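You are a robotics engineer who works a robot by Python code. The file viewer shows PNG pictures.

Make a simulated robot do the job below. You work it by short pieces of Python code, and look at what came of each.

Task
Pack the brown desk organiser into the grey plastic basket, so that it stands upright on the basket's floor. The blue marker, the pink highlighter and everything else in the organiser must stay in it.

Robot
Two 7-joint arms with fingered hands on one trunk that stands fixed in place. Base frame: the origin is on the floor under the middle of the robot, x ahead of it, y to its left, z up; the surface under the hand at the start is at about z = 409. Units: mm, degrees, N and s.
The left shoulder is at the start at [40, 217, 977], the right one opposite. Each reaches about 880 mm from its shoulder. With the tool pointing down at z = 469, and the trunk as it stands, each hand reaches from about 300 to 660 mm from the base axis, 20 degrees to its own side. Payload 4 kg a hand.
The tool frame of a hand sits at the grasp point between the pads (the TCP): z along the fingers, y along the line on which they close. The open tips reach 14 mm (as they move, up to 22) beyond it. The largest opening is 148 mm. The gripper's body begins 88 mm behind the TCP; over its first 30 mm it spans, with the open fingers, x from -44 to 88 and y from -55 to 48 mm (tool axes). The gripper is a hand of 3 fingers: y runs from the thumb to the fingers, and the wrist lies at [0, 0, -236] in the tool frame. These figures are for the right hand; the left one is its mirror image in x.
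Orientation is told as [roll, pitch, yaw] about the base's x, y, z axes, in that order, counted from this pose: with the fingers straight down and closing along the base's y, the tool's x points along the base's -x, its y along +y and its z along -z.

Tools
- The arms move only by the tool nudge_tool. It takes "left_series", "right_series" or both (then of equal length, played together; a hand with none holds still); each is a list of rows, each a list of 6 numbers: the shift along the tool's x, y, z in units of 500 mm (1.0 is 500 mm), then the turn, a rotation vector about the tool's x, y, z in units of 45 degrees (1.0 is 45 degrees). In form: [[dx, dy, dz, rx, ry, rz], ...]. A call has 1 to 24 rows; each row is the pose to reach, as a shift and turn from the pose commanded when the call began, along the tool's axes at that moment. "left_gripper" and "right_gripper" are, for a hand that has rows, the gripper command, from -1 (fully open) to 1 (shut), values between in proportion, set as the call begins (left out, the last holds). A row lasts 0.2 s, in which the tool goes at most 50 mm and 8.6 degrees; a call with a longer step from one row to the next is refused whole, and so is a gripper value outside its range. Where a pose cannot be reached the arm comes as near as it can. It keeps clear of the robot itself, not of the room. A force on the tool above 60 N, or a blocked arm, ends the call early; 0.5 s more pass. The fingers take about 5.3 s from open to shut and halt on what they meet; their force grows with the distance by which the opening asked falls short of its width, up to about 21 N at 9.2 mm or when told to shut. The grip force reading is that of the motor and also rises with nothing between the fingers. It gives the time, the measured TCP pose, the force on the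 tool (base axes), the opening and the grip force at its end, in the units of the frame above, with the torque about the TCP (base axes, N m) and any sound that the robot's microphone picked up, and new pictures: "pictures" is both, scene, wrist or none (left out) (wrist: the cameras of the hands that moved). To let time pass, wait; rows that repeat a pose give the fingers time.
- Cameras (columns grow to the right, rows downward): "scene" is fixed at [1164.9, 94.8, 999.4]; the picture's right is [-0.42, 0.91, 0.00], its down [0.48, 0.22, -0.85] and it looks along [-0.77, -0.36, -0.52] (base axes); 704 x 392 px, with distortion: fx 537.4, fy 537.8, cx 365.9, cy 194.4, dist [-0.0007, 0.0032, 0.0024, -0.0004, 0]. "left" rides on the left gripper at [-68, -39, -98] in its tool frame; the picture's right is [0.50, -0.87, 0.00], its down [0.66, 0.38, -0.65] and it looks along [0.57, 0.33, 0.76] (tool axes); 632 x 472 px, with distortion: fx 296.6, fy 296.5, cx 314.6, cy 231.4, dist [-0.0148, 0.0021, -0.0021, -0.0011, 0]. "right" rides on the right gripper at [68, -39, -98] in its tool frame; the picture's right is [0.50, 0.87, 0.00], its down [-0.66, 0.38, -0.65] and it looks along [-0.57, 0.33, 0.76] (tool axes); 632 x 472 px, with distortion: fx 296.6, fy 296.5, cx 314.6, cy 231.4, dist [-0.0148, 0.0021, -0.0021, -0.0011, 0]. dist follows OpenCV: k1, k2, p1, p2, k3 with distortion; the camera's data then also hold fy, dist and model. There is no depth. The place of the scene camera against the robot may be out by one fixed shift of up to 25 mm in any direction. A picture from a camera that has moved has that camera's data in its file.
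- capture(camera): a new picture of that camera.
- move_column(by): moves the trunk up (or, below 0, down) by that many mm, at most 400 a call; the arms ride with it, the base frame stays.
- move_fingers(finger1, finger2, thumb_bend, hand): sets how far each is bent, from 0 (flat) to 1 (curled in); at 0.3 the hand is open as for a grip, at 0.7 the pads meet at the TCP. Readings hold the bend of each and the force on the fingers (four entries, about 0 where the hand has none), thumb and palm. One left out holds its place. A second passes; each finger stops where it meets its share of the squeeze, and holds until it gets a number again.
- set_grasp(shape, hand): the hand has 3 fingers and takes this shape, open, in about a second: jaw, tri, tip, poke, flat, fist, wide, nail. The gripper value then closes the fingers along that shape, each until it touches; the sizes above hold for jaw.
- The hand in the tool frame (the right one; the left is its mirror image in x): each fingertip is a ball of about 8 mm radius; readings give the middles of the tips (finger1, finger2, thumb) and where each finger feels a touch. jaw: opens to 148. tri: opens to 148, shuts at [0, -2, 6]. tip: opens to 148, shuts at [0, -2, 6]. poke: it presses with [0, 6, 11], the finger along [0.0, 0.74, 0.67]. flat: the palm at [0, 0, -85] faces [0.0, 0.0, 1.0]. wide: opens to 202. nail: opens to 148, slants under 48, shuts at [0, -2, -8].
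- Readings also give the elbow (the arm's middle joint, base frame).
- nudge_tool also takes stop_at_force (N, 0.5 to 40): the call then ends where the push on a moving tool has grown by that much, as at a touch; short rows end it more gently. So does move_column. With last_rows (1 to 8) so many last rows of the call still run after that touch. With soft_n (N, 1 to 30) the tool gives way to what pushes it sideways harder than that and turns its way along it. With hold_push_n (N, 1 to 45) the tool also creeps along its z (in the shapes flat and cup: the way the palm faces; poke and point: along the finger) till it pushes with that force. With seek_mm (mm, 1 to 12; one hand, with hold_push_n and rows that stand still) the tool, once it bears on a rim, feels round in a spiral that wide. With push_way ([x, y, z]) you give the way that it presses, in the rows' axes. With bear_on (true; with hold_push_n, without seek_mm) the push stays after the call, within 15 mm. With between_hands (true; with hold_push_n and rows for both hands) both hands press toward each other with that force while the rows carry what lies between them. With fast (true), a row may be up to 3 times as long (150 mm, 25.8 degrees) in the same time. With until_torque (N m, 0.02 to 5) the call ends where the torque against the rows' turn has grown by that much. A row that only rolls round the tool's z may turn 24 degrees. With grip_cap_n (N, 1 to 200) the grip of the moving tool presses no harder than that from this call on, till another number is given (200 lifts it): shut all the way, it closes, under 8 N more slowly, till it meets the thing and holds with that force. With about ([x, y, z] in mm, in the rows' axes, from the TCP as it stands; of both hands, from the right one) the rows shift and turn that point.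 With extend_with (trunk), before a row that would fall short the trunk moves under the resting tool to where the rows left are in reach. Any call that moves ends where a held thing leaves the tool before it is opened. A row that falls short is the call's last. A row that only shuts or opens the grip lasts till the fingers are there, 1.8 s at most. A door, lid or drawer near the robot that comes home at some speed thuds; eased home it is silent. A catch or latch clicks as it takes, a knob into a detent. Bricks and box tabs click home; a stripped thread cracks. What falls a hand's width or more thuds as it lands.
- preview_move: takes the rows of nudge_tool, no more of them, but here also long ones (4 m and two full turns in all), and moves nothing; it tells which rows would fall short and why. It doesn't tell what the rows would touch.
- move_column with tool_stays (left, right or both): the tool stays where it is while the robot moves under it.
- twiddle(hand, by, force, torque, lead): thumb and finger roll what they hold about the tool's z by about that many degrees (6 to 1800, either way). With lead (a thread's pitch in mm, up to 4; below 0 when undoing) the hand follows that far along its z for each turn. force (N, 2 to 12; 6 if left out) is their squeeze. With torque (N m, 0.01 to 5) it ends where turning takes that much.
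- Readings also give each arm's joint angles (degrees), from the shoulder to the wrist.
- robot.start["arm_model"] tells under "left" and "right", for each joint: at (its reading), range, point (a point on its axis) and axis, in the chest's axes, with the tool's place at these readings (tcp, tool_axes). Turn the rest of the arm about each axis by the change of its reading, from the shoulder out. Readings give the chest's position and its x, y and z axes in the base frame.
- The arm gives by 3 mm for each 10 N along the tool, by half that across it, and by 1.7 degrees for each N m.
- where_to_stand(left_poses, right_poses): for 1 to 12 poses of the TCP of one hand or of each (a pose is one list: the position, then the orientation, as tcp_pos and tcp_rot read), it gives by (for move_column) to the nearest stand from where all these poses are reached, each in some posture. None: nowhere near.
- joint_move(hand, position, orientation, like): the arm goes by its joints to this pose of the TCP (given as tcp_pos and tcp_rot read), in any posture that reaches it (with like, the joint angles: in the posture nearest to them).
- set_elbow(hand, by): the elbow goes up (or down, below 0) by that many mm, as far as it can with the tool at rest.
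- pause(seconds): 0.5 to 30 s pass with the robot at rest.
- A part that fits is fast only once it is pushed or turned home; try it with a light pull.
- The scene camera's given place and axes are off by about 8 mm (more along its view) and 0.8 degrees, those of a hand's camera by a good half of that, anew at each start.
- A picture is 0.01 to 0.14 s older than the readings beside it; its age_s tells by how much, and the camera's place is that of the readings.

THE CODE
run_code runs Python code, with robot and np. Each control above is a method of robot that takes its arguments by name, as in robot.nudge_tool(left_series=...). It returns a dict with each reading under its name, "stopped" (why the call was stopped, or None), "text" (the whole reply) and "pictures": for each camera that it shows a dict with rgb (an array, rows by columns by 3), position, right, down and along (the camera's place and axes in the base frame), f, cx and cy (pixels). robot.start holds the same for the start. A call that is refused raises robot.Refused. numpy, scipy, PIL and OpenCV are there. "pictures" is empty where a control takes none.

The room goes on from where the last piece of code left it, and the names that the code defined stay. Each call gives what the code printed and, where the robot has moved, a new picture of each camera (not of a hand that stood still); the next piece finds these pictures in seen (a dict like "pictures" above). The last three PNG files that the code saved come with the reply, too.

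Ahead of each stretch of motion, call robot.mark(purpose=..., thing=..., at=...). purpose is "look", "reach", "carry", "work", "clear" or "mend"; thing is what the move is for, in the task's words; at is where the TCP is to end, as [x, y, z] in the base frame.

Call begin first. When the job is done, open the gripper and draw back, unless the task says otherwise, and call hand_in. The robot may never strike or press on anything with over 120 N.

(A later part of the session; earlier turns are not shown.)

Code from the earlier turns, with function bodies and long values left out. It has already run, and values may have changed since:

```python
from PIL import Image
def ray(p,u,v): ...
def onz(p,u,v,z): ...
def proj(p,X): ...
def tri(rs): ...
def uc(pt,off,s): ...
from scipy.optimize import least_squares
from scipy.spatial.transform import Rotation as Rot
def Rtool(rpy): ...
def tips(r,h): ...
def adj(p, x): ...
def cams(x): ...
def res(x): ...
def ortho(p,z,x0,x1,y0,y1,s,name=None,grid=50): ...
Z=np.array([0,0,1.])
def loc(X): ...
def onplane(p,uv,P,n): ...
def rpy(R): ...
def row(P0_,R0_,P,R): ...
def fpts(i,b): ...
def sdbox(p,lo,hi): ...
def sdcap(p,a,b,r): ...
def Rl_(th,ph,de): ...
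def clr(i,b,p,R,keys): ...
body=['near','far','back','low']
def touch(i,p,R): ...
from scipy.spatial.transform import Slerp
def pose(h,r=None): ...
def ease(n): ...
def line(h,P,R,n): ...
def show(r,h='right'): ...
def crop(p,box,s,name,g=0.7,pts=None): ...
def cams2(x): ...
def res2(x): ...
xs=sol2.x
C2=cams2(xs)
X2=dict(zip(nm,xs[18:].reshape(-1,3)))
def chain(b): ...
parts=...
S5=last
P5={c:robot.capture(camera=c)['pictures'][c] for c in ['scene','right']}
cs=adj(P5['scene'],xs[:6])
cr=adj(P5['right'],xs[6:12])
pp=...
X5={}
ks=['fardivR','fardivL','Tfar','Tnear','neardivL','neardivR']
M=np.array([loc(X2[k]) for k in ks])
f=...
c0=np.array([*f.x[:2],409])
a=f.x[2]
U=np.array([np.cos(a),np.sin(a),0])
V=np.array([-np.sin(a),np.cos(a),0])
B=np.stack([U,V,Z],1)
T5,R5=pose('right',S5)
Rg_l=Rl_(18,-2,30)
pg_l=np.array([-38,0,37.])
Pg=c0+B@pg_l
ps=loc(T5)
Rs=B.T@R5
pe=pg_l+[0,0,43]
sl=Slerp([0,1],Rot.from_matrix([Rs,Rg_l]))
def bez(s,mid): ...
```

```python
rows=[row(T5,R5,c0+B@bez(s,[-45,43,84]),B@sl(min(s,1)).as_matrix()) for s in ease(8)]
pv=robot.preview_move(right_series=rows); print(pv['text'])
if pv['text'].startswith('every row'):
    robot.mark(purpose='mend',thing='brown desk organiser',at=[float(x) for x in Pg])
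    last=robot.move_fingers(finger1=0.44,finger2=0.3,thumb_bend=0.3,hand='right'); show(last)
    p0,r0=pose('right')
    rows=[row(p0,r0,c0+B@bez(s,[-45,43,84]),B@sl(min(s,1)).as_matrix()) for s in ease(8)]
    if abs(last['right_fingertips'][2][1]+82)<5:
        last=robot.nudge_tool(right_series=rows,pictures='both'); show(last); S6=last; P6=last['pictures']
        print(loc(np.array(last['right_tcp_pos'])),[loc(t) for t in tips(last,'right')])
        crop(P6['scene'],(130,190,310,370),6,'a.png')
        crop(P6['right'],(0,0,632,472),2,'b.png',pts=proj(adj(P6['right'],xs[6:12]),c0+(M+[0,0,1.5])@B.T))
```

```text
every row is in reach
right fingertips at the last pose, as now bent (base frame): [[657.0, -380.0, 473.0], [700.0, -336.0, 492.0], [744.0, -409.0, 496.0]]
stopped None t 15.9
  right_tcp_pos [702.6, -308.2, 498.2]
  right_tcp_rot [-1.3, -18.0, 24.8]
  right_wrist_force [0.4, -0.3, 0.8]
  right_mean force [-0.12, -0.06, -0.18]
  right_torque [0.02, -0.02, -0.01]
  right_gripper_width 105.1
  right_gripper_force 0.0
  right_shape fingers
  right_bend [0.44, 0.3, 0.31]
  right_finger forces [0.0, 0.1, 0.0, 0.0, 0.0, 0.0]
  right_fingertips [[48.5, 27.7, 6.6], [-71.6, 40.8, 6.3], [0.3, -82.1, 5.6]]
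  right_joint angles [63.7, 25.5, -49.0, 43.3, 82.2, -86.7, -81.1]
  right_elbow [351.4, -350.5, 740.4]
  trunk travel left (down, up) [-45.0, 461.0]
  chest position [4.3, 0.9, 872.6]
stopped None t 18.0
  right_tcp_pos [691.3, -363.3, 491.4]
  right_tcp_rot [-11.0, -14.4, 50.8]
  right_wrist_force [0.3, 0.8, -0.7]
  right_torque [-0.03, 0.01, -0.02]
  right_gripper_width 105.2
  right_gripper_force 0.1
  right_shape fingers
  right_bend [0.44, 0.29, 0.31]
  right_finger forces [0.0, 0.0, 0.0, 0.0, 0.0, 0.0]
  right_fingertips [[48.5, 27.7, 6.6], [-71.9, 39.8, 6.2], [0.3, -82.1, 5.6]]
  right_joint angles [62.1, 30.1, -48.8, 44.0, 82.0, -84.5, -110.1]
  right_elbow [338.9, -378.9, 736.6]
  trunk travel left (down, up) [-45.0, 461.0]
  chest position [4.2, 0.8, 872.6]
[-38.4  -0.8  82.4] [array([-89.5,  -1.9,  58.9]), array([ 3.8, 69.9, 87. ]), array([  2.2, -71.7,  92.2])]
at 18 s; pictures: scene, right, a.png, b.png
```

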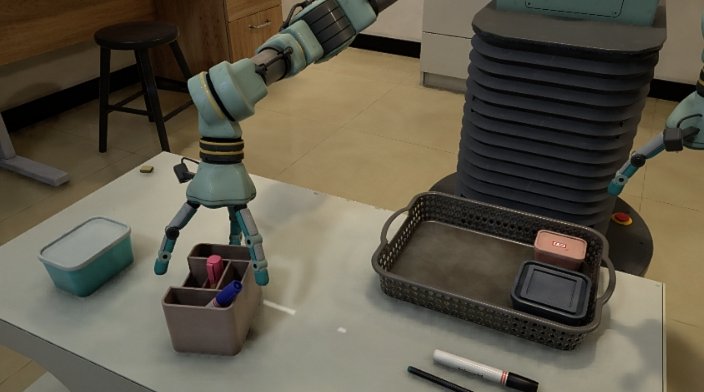

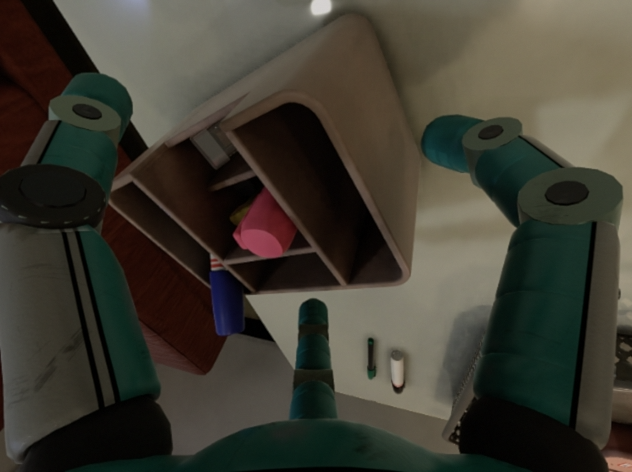

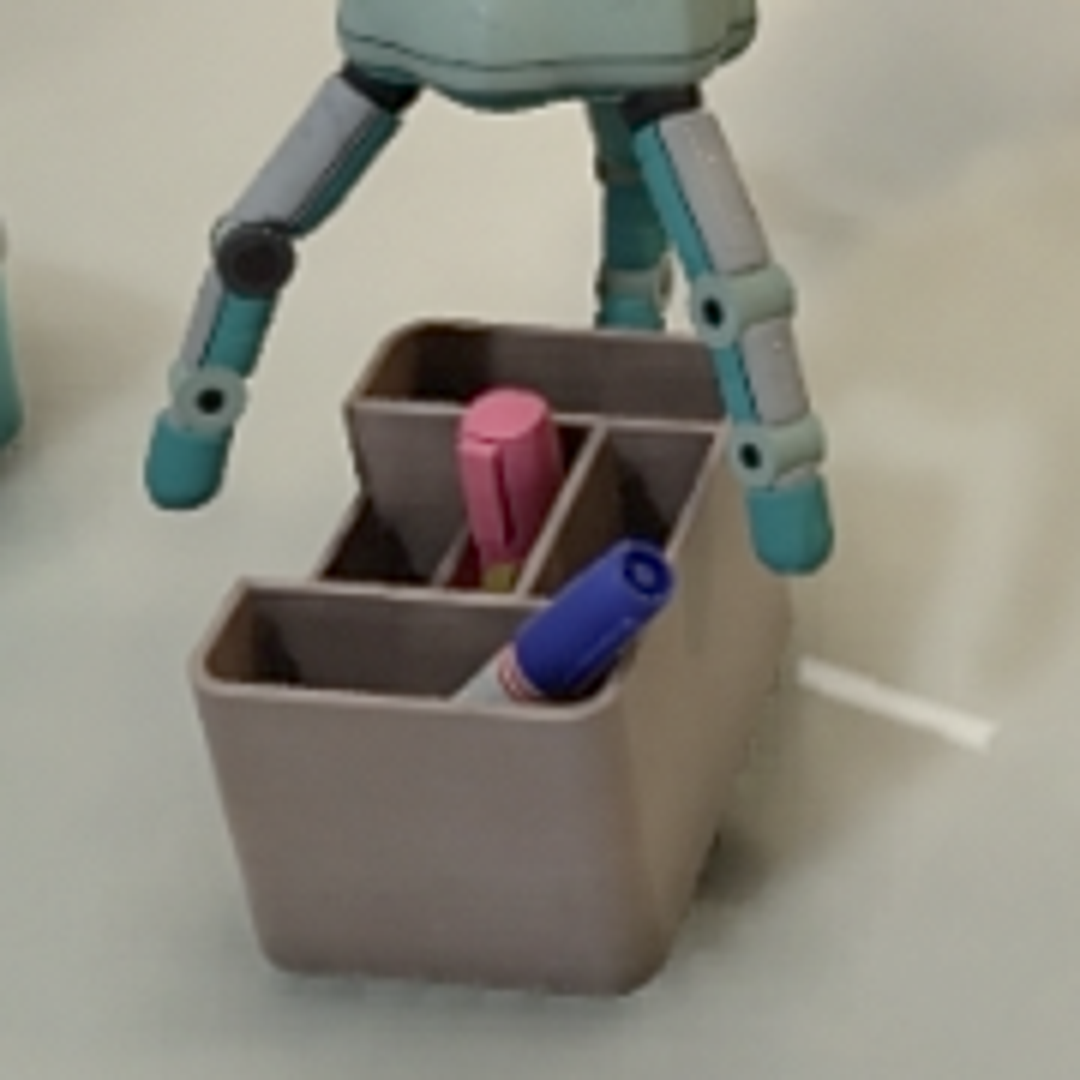

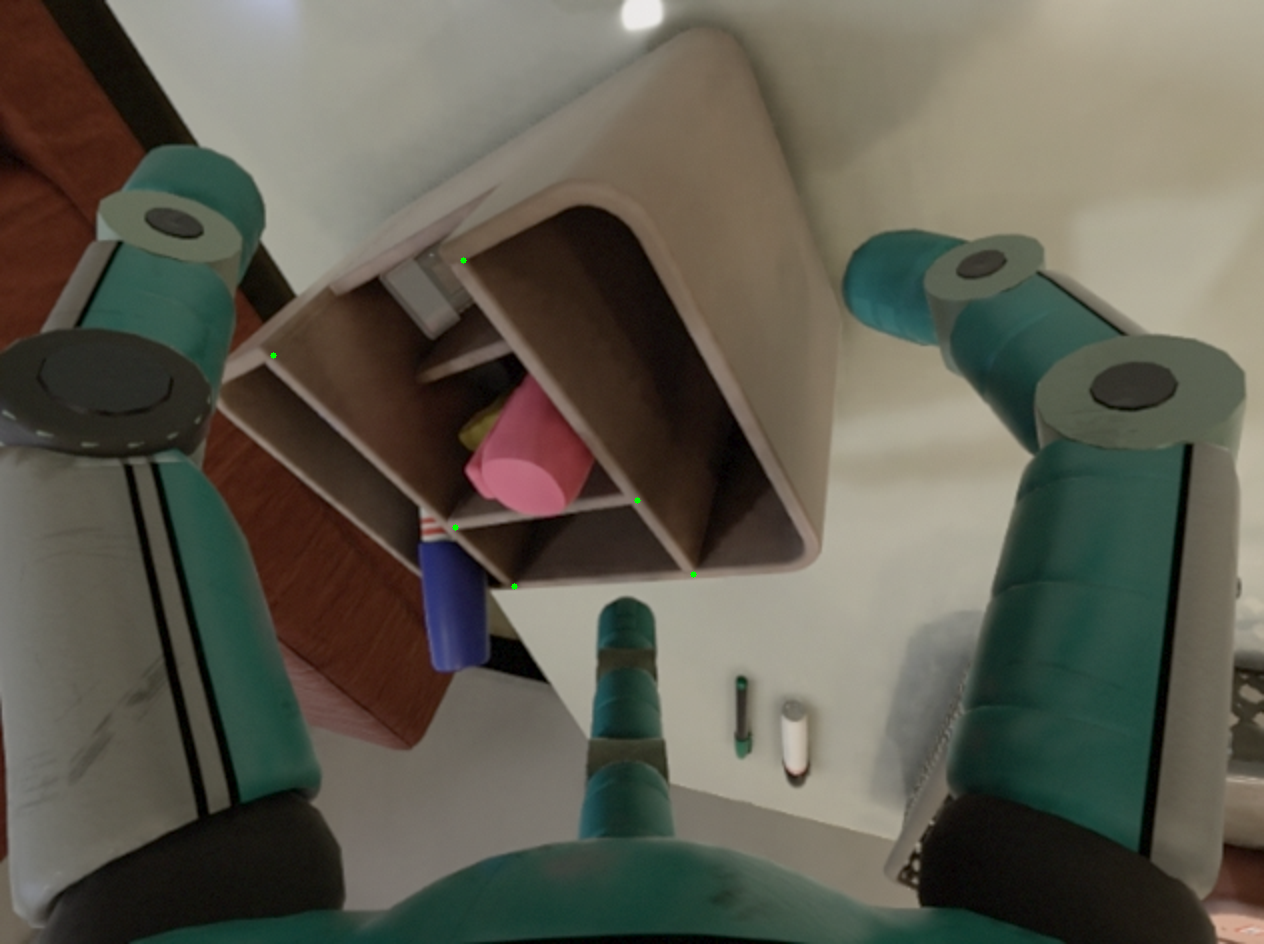

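```python
last=robot.move_column(by=-44); show(last)
print(loc(np.array(last['right_tcp_pos'])),[loc(t) for t in tips(last,'right')])
if last['stopped'] is None and max(last['right_finger forces'])<1:
    last=robot.move_fingers(finger1=0.60,finger2=0.50,thumb_bend=0.52,hand='right'); show(last); S7=last
    print(loc(np.array(last['right_tcp_pos'])),[loc(t) for t in tips(last,'right')])
    T7,R7=pose('right')
    print('touch',[loc(T7+R7@np.array(t)) for t in last.get('right_touch',[]) if t is not None])
    P7={c:robot.capture(camera=c)['pictures'][c] for c in ['scene','right']}
    crop(P7['scene'],(130,190,310,370),6,'a.png')
    crop(P7['right'],(0,0,632,472),2,'b.png',pts=proj(adj(P7['right'],xs[6:12]),c0+(M+[0,0,1.5])@B.T))
```

```text
stopped None t 19.2
  right_tcp_pos [692.4, -363.6, 448.7]
  right_tcp_rot [-11.1, -14.3, 50.7]
  right_wrist_force [-0.2, 0.0, -0.3]
  right_torque [0.0, -0.03, -0.02]
  right_gripper_width 105.2
  right_gripper_force 0.1
  right_shape fingers
  right_bend [0.44, 0.29, 0.31]
  right_finger forces [0.1, 0.1, 0.0, 0.0, 0.1, 0.0]
  right_fingertips [[48.5, 27.7, 6.6], [-71.9, 39.8, 6.2], [0.3, -82.1, 5.6]]
  right_joint angles [62.0, 30.2, -49.1, 44.2, 81.8, -84.3, -109.9]
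  right_elbow [338.6, -381.0, 695.8]
  trunk travel left (down, up) [-1.0, 505.0]
  chest position [3.7, -0.4, 831.7]
[-37.5  -1.4  39.7] [array([-88.6,  -2.5,  16.3]), array([ 4.9, 69.2, 44.1]), array([  3. , -72.4,  49.6])]
stopped None t 20.6
  right_tcp_pos [692.1, -363.7, 448.4]
  right_tcp_rot [-11.0, -14.1, 50.7]
  right_wrist_force [-0.1, -0.6, 0.7]
  right_mean force [0.16, -0.19, 0.11]
  right_torque [-0.15, 0.13, 0.01]
  right_gripper_width 70.3
  right_gripper_force 20.4
  right_shape fingers
  right_bend [0.54, 0.38, 0.5]
  right_finger forces [6.6, 14.8, 0.0, 0.0, 18.6, 0.0]
  right_fingertips [[31.1, 20.7, 7.8], [-56.4, 35.5, 8.6], [-0.4, -59.4, 9.2]]
  right_touch [[26.5, 18.7, 8.7], [-51.2, 28.0, -45.0], [-2.3, -54.3, -12.0]]
  right_joint angles [62.1, 30.0, -49.1, 43.8, 81.9, -84.6, -110.0]
  right_elbow [337.9, -380.2, 698.1]
  trunk travel left (down, up) [-1.0, 505.0]
  chest position [3.7, -0.4, 831.7]
[-37.8  -1.4  39.4] [array([-70.9,   0.2,  20.6]), array([-5.5, 57.5, 38.4]), array([ -6.4, -52.6,  41.7])]
touch [array([-65.9,   0.8,  21.2]), array([-22.5,  50.4,  89.5]), array([-13.7, -46.5,  61.4])]
at 21 s; pictures: scene, right, left, a.png, b.png
```

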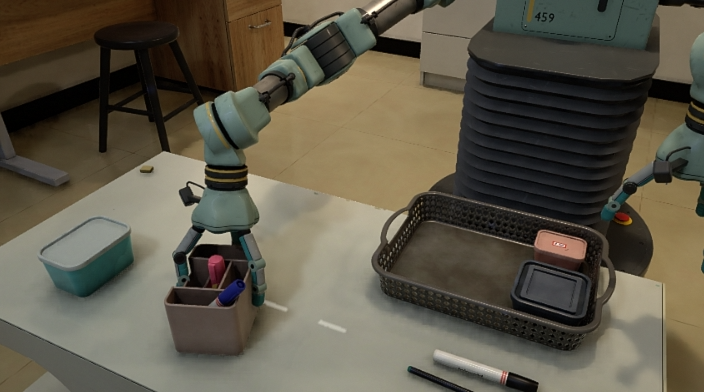

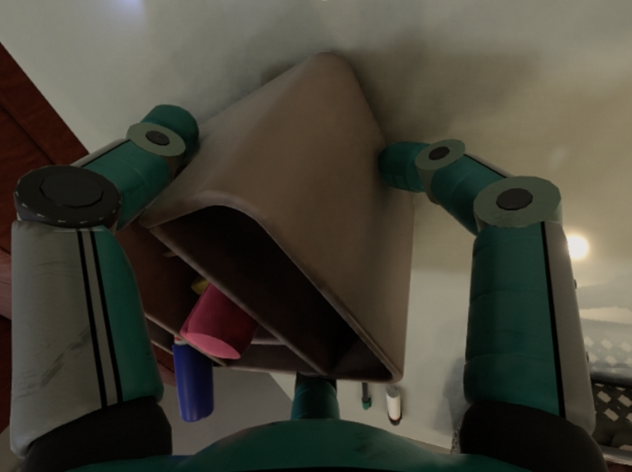

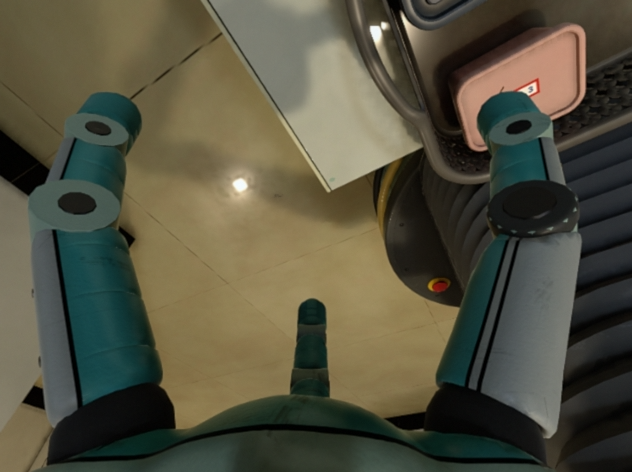

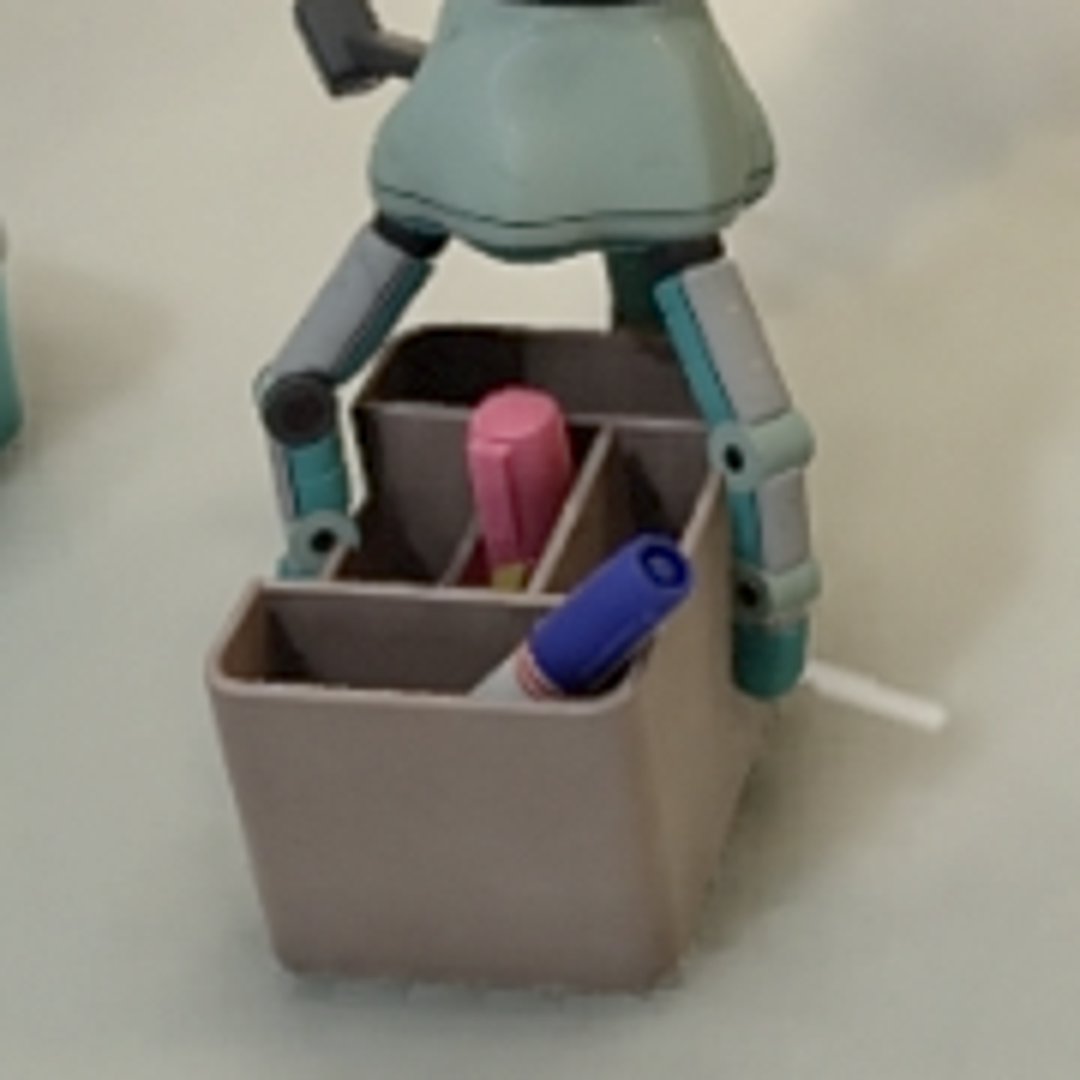

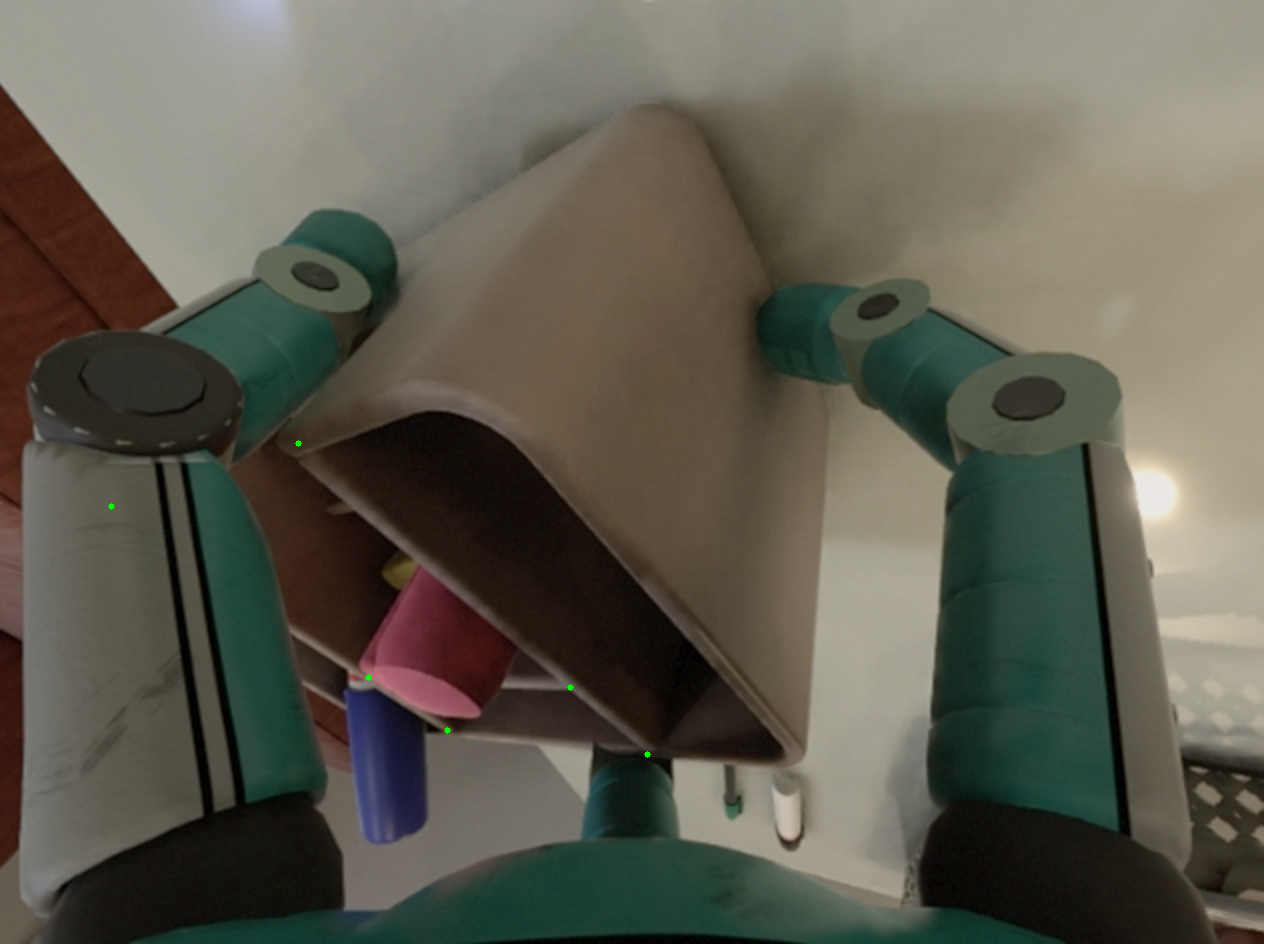

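```python
robot.mark(purpose='carry',thing='brown desk organiser',at=[424,-66,451])
last=robot.nudge_tool(right_series=line('right',T7+14*Z,None,5),pictures='both'); show(last); S8=last; P8=last['pictures']
T8,R8=pose('right'); print(loc(T8))
crop(P8['scene'],(130,190,310,370),6,'a.png')
Image.fromarray((255*((P7['right']['rgb']/2.+P8['right']['rgb']/2.)/255)**.7).astype(np.uint8)).resize((1264,944)).save('b.png')
```

```text
stopped None t 22.0
  right_tcp_pos [691.4, -364.8, 461.4]
  right_tcp_rot [-11.1, -14.2, 50.7]
  right_wrist_force [0.1, -0.2, -1.0]
  right_torque [-0.08, 0.06, 0.01]
  right_gripper_width 68.2
  right_gripper_force 20.8
  right_shape fingers
  right_bend [0.54, 0.37, 0.51]
  right_finger forces [5.3, 16.8, 0.1, 0.0, 19.5, 0.0]
  right_fingertips [[29.3, 21.6, 7.4], [-57.5, 37.8, 8.2], [0.9, -56.1, 10.2]]
  right_touch [[26.2, 17.7, 9.1], [-52.6, 29.1, -44.7], [-2.8, -52.2, -13.0]]
  right_joint angles [62.6, 30.9, -48.9, 46.2, 82.7, -86.8, -107.9]
  right_elbow [339.6, -386.2, 701.2]
  trunk travel left (down, up) [-1.0, 505.0]
  chest position [3.9, -0.5, 831.7]
[-38.8  -2.2  52.4]
at 22 s; pictures: scene, right, a.png, b.png
```

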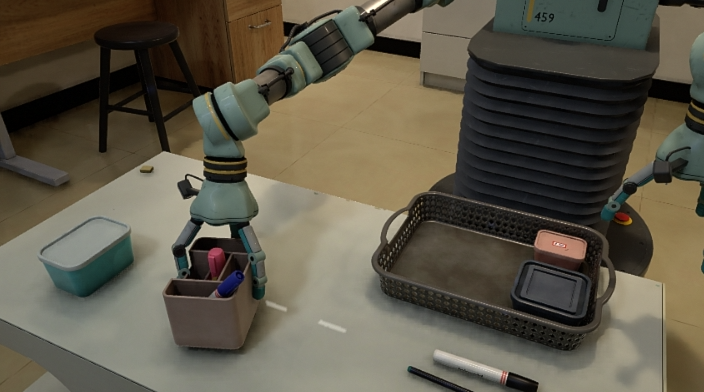

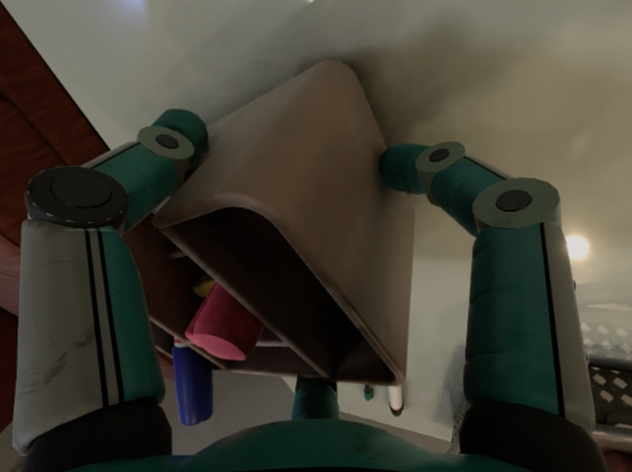

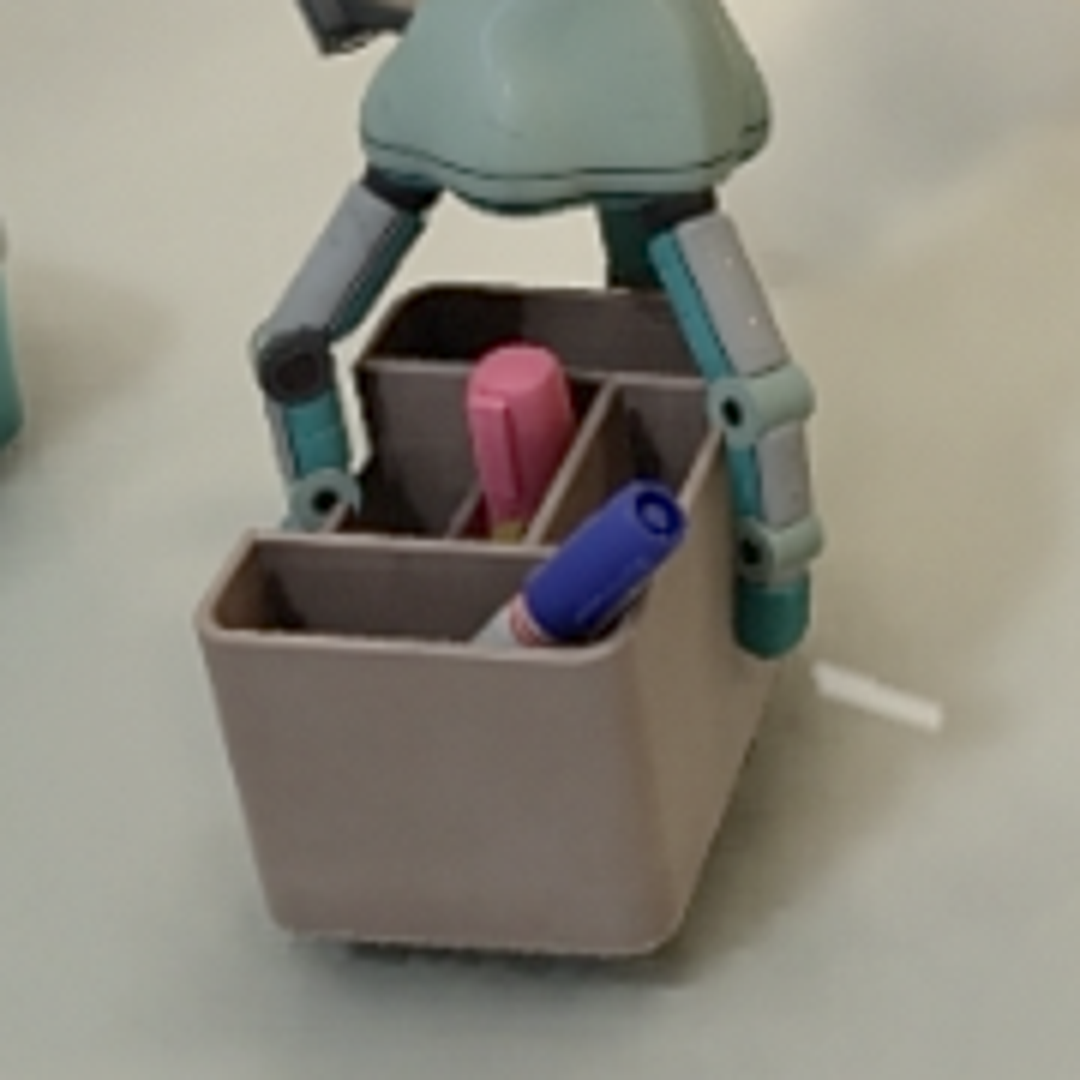

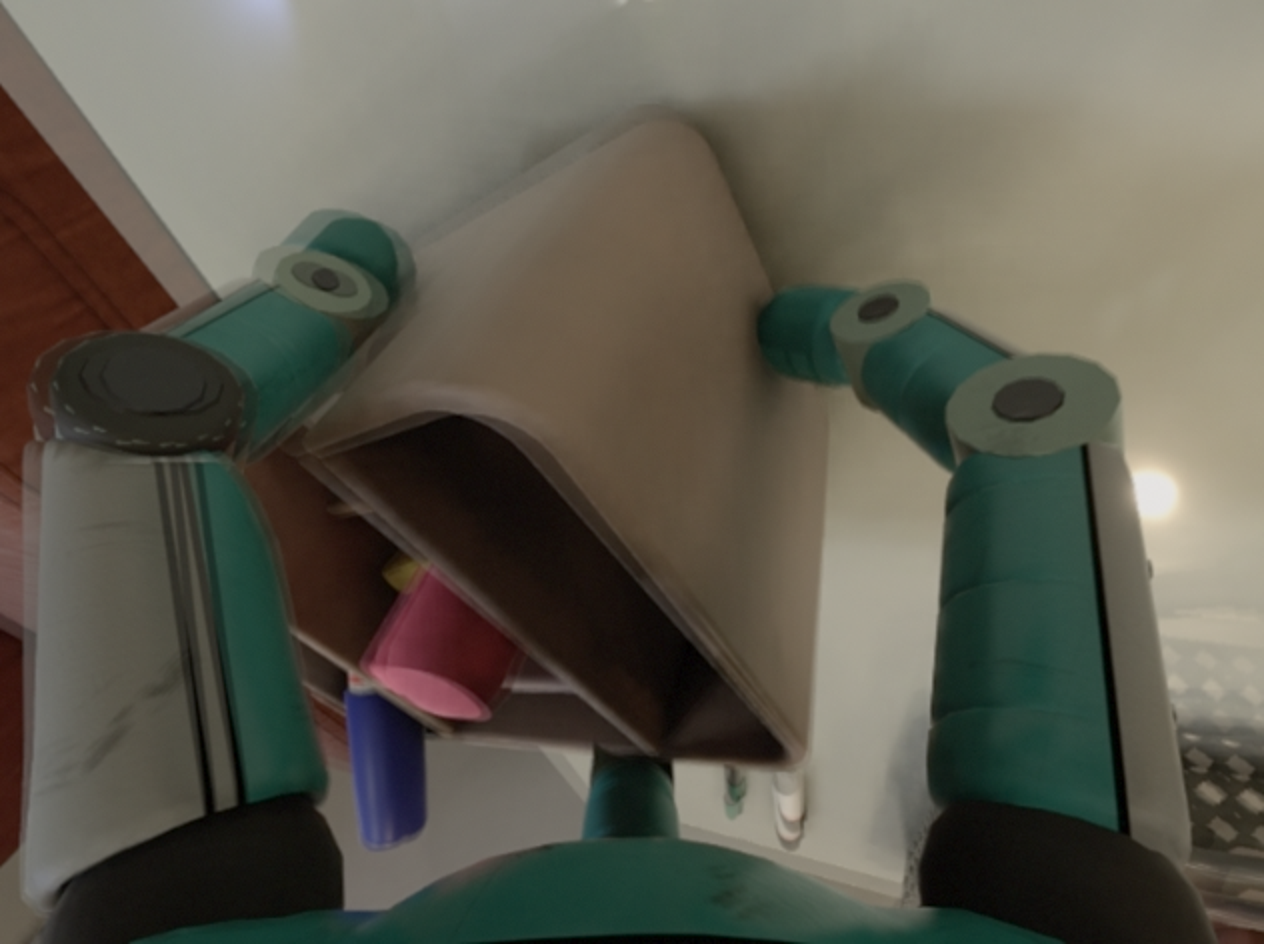

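```python
last=robot.pause(seconds=0.8); show(last); S9=last
P9={c:robot.capture(camera=c)['pictures'][c] for c in ['scene','right']}
Image.fromarray((255*((P9['right']['rgb']/2.+P8['right']['rgb']/2.)/255)**.7).astype(np.uint8)).resize((1264,944)).save('b.png')
crop(P9['scene'],(145,220,295,365),7,'a.png')
Image.fromarray(np.hstack([ortho(C2[c],z,300,620,-220,180,1.4) for c,z in [('scene',464),('right',464),('right',411)]])).save('c.png')
T9,R9=pose('right')
Rz=lambda d:Rot.from_euler('z',d,degrees=True).as_matrix()
Rp=Rz(-19)@R9; Pp=np.array([444,-68,520.])
def cubic(s,A): return (1-s)**3*A[0]+3*s*(1-s)**2*A[1]+3*s*s*(1-s)*A[2]+s**3*A[3]
A=[T9,T9+[-30,25,115],Pp+[50,-70,55],Pp]
slp=Slerp([0,1],Rot.from_matrix([R9,Rp]))
rows=[row(T9,R9,cubic(s,A),slp(min(s,1)).as_matrix()) for s in ease(18)]
print(np.array([cubic(s,A) for s in ease(18)]))
print(robot.preview_move(right_series=rows+[row(T9,R9,Pp-72*Z,Rp)])['text'])
```

```text
stopped None t 22.8
  right_tcp_pos [691.2, -365.0, 461.0]
  right_tcp_rot [-11.0, -14.2, 50.7]
  right_wrist_force [-0.2, -0.5, -2.1]
  right_mean force [0.05, -0.21, -1.75]
  right_torque [-0.06, 0.08, -0.02]
  right_gripper_width 68.2
  right_gripper_force 20.7
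  right_shape fingers
  right_bend [0.54, 0.37, 0.51]
  right_finger forces [5.3, 16.8, 0.0, 0.0, 19.6, 0.0]
  right_fingertips [[29.3, 21.6, 7.4], [-57.5, 37.8, 8.2], [0.9, -56.1, 10.2]]
  right_touch [[25.6, 18.0, 8.6], [-52.3, 29.6, -45.2], [-3.6, -51.8, -12.2]]
  right_joint angles [62.6, 31.0, -48.9, 46.2, 82.7, -86.8, -107.9]
  right_elbow [339.6, -386.2, 701.2]
  trunk travel left (down, up) [-1.0, 505.0]
  chest position [3.9, -0.5, 831.6]
[[ 689.3 -363.3  467.6]
 [ 685.7 -359.9  477.5]
 [ 679.6 -353.9  489.8]
 [ 670.6 -344.3  503.5]
 [ 658.  -330.4  517.3]
 [ 641.7 -311.9  530.1]
 [ 621.9 -289.   541. ]
 [ 599.3 -262.4  549.2]
 [ 575.1 -233.4  554.2]
 [ 550.5 -203.5  556.1]
 [ 526.8 -174.5  555.1]
 [ 505.4 -147.8  551.6]
 [ 486.9 -124.5  546.3]
 [ 472.  -105.3  540.1]
 [ 460.6  -90.4  533.7]
 [ 452.4  -79.5  527.9]
 [ 447.1  -72.3  523.2]
 [ 444.   -68.   520. ]]
every row is in reach
right fingertips at the last pose, as now bent (base frame): [[411.0, -64.0, 430.0], [475.0, -6.0, 448.0], [473.0, -115.0, 449.0]]
at 23 s; pictures: scene, b.png, a.png, c.png
```

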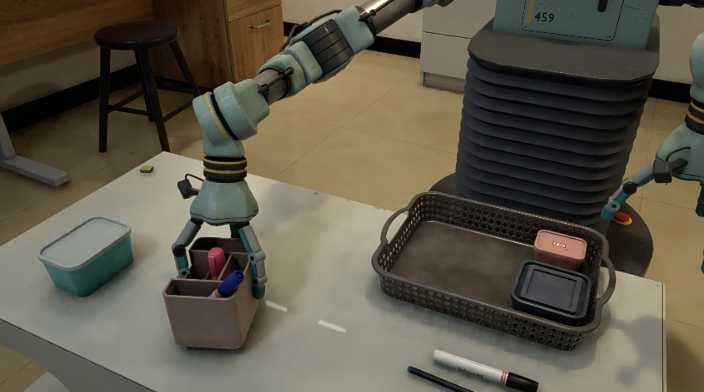

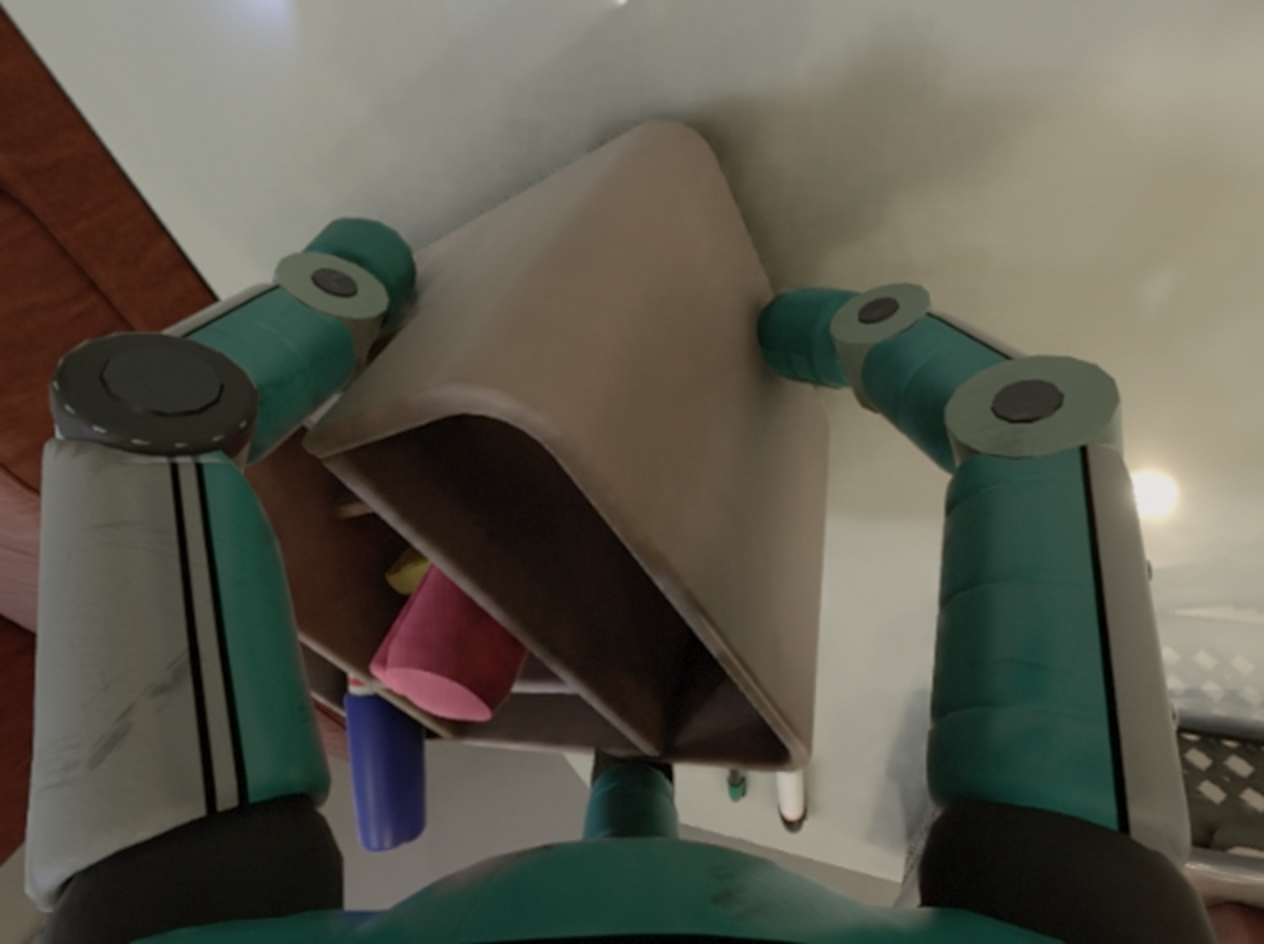

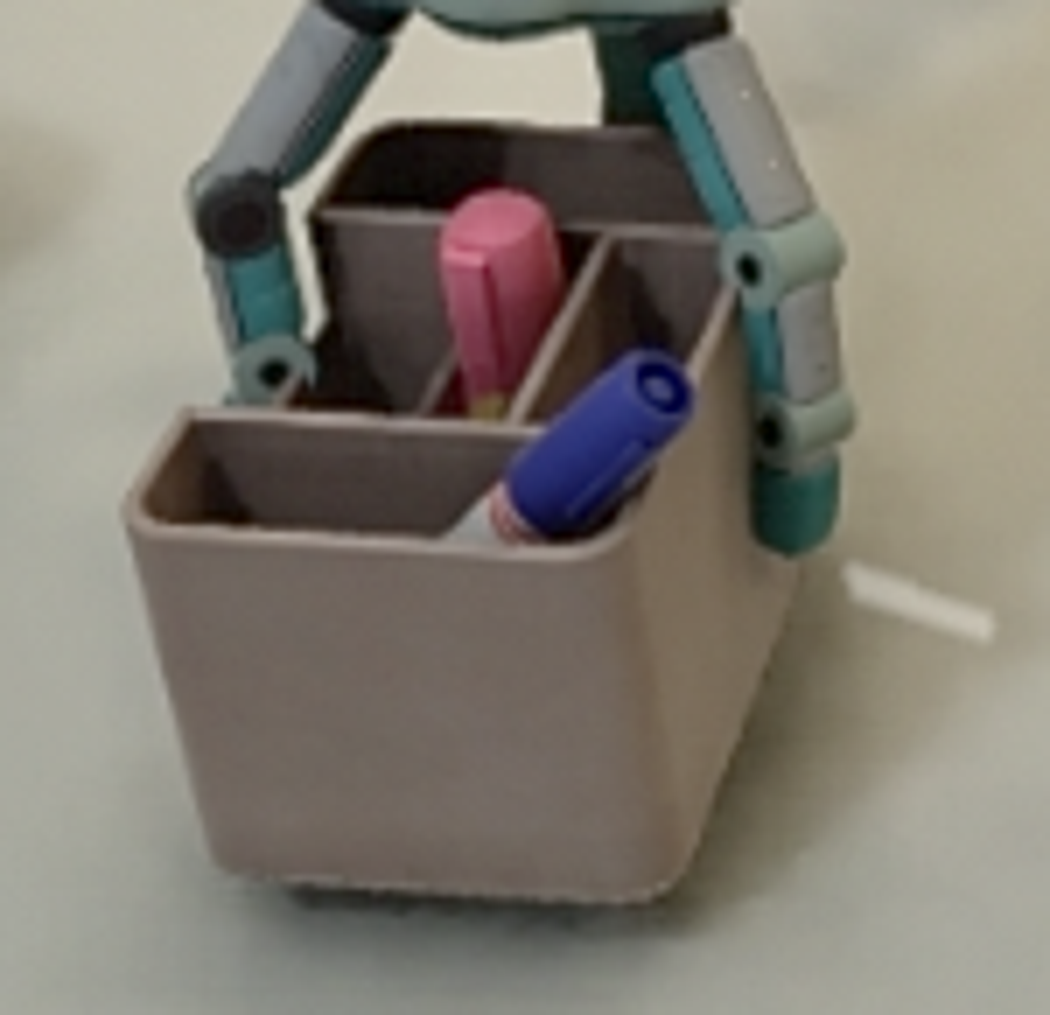

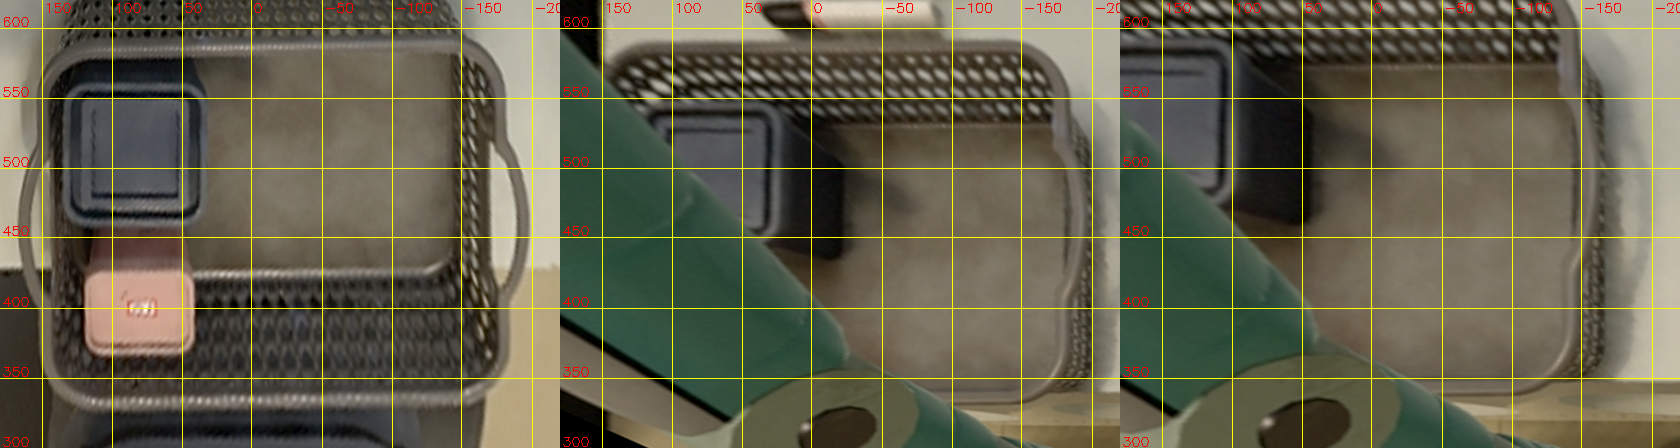

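```python
robot.mark(purpose='carry',thing='brown desk organiser',at=[444,-68,450])
last=robot.nudge_tool(right_series=rows,pictures='both'); show(last); S10=last; P10=last['pictures']
crop(P10['scene'],(360,120,640,360),4,'a.png')
Image.fromarray((255*((P9['right']['rgb']/2.+P10['right']['rgb']/2.)/255)**.7).astype(np.uint8)).resize((1264,944)).save('b.png')
```

```text
stopped None t 27.6
  right_tcp_pos [443.3, -66.9, 519.6]
  right_tcp_rot [-10.9, -14.3, 31.8]
  right_wrist_force [0.1, -0.5, -2.4]
  right_torque [-0.01, 0.1, -0.02]
  right_gripper_width 68.0
  right_gripper_force 20.3
  right_shape fingers
  right_bend [0.54, 0.37, 0.51]
  right_finger forces [5.3, 16.8, 0.0, 0.0, 19.5, 0.0]
  right_fingertips [[29.3, 21.6, 7.4], [-57.5, 37.8, 8.2], [0.9, -56.1, 10.2]]
  right_touch [[26.0, 17.6, 7.9], [-52.4, 29.2, -45.7], [-2.2, -52.5, -12.5]]
  right_joint angles [69.8, 23.9, -83.2, 121.7, 100.1, -126.6, 16.9]
  right_elbow [366.4, -333.3, 714.3]
  trunk travel left (down, up) [-1.0, 505.0]
  chest position [3.5, 0.2, 830.7]
at 28 s; pictures: scene, right, a.png, b.png
```

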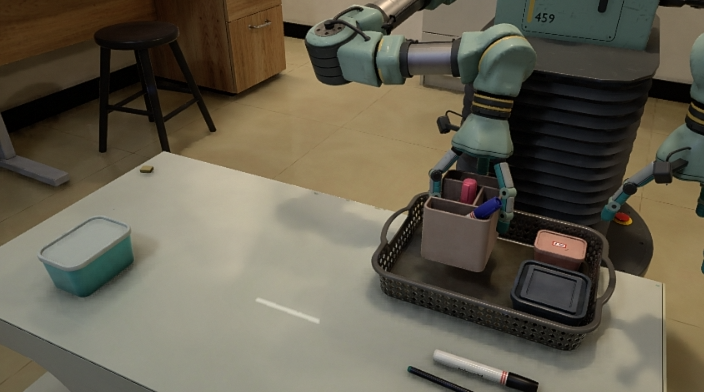

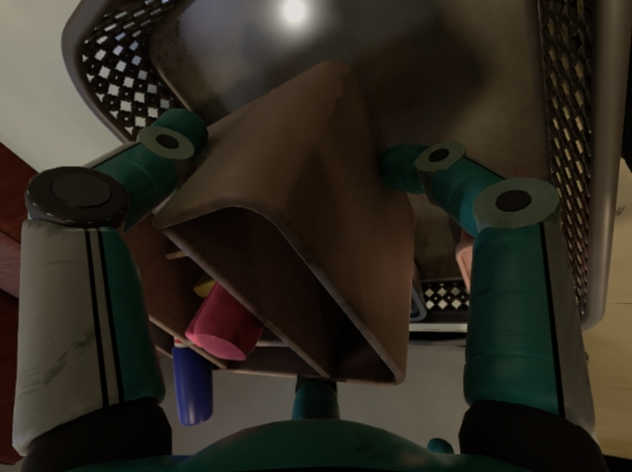

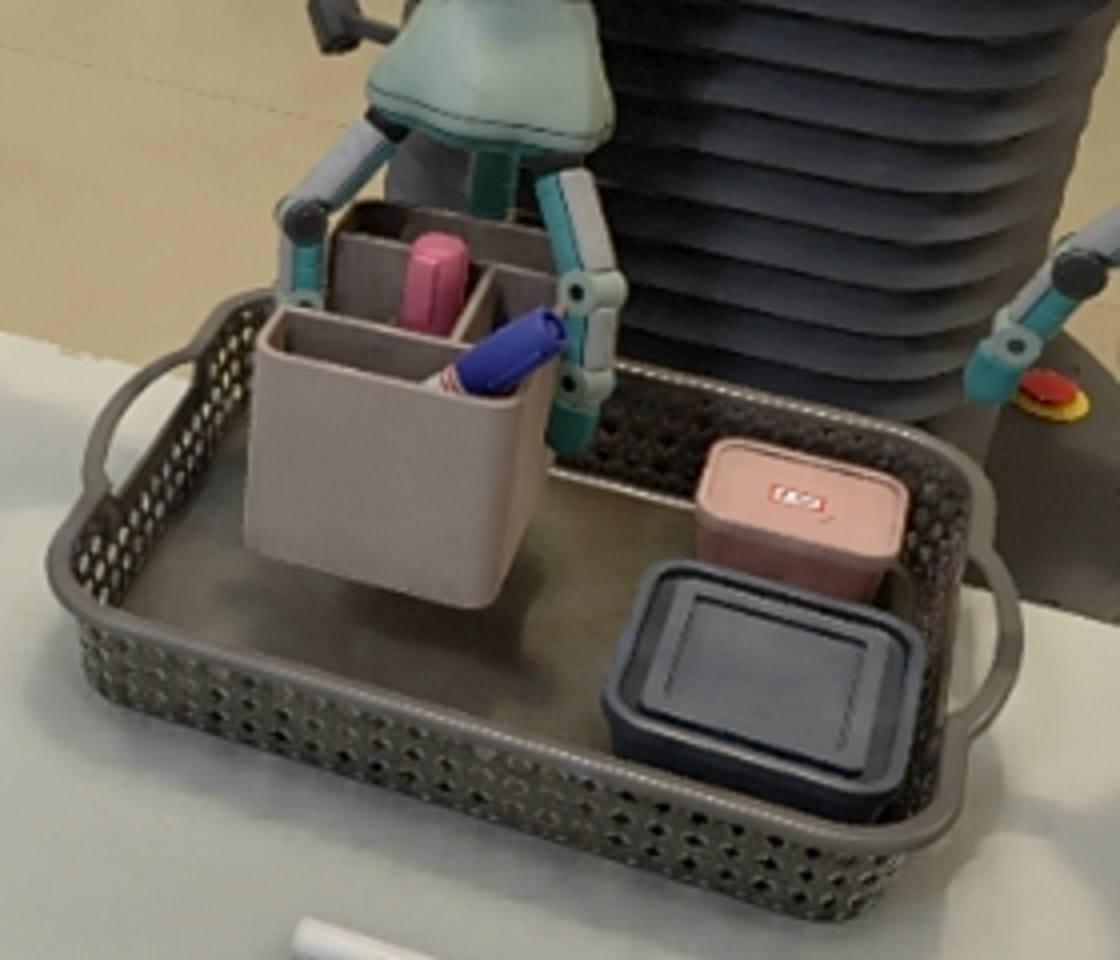

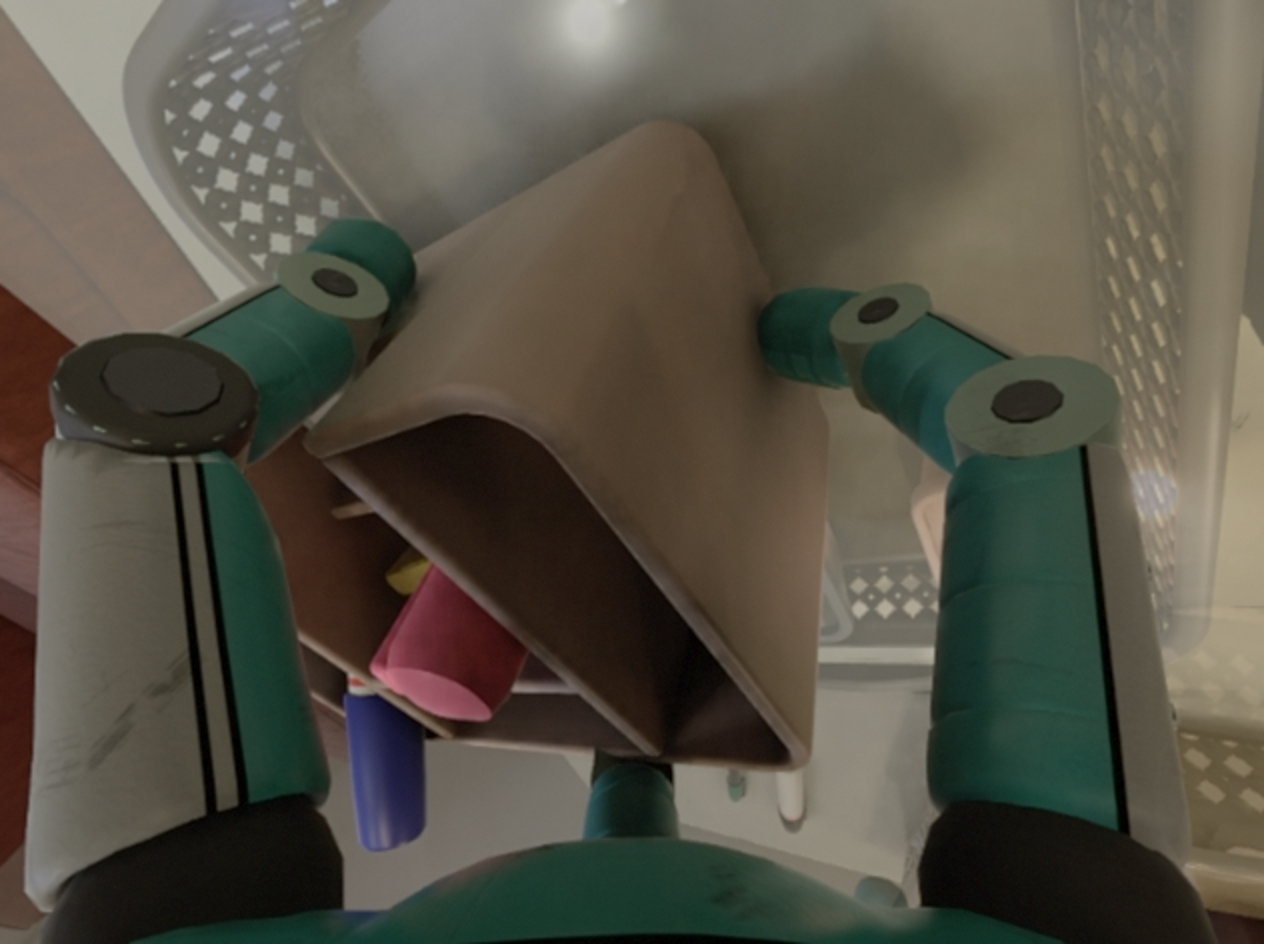

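```python
p0,r0=pose('right')
zs=list(np.linspace(p0[2],458,14)[1:])+[455,453,451.5,450,448.5,447,445.5,444]
rows=[row(p0,r0,[p0[0],p0[1],z],r0) for z in zs]
last=robot.nudge_tool(right_series=rows,stop_at_force=2.5,pictures='both'); show(last); S11=last; P11=last['pictures']
crop(P11['scene'],(360,130,640,360),4,'a.png')
```

```text
stopped stopped in row 19 (right hand): the force on the tool changed by as much as was asked; the commanded pose now lies on the row's line, as far along as the tool got t 32.0
  right_tcp_pos [444.3, -66.2, 452.0]
  right_tcp_rot [-11.0, -14.2, 31.8]
  right_wrist_force [0.2, -0.6, -0.8]
  right_torque [-0.06, 0.09, 0.0]
  right_gripper_width 67.9
  right_gripper_force 20.2
  right_shape fingers
  right_bend [0.54, 0.37, 0.51]
  right_finger forces [5.5, 16.6, 0.1, 0.1, 19.2, 0.1]
  right_fingertips [[29.3, 21.6, 7.4], [-57.5, 37.8, 8.2], [0.9, -56.1, 10.2]]
  right_touch [[25.8, 17.4, 9.2], [-51.6, 28.9, -44.6], [-3.4, -52.2, -12.3]]
  right_joint angles [59.0, 23.7, -82.7, 116.8, 86.1, -122.3, 8.7]
  right_elbow [340.2, -337.3, 656.3]
  trunk travel left (down, up) [-1.0, 504.0]
  chest position [3.3, 0.7, 831.5]
at 32 s; pictures: scene, right, a.png
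```

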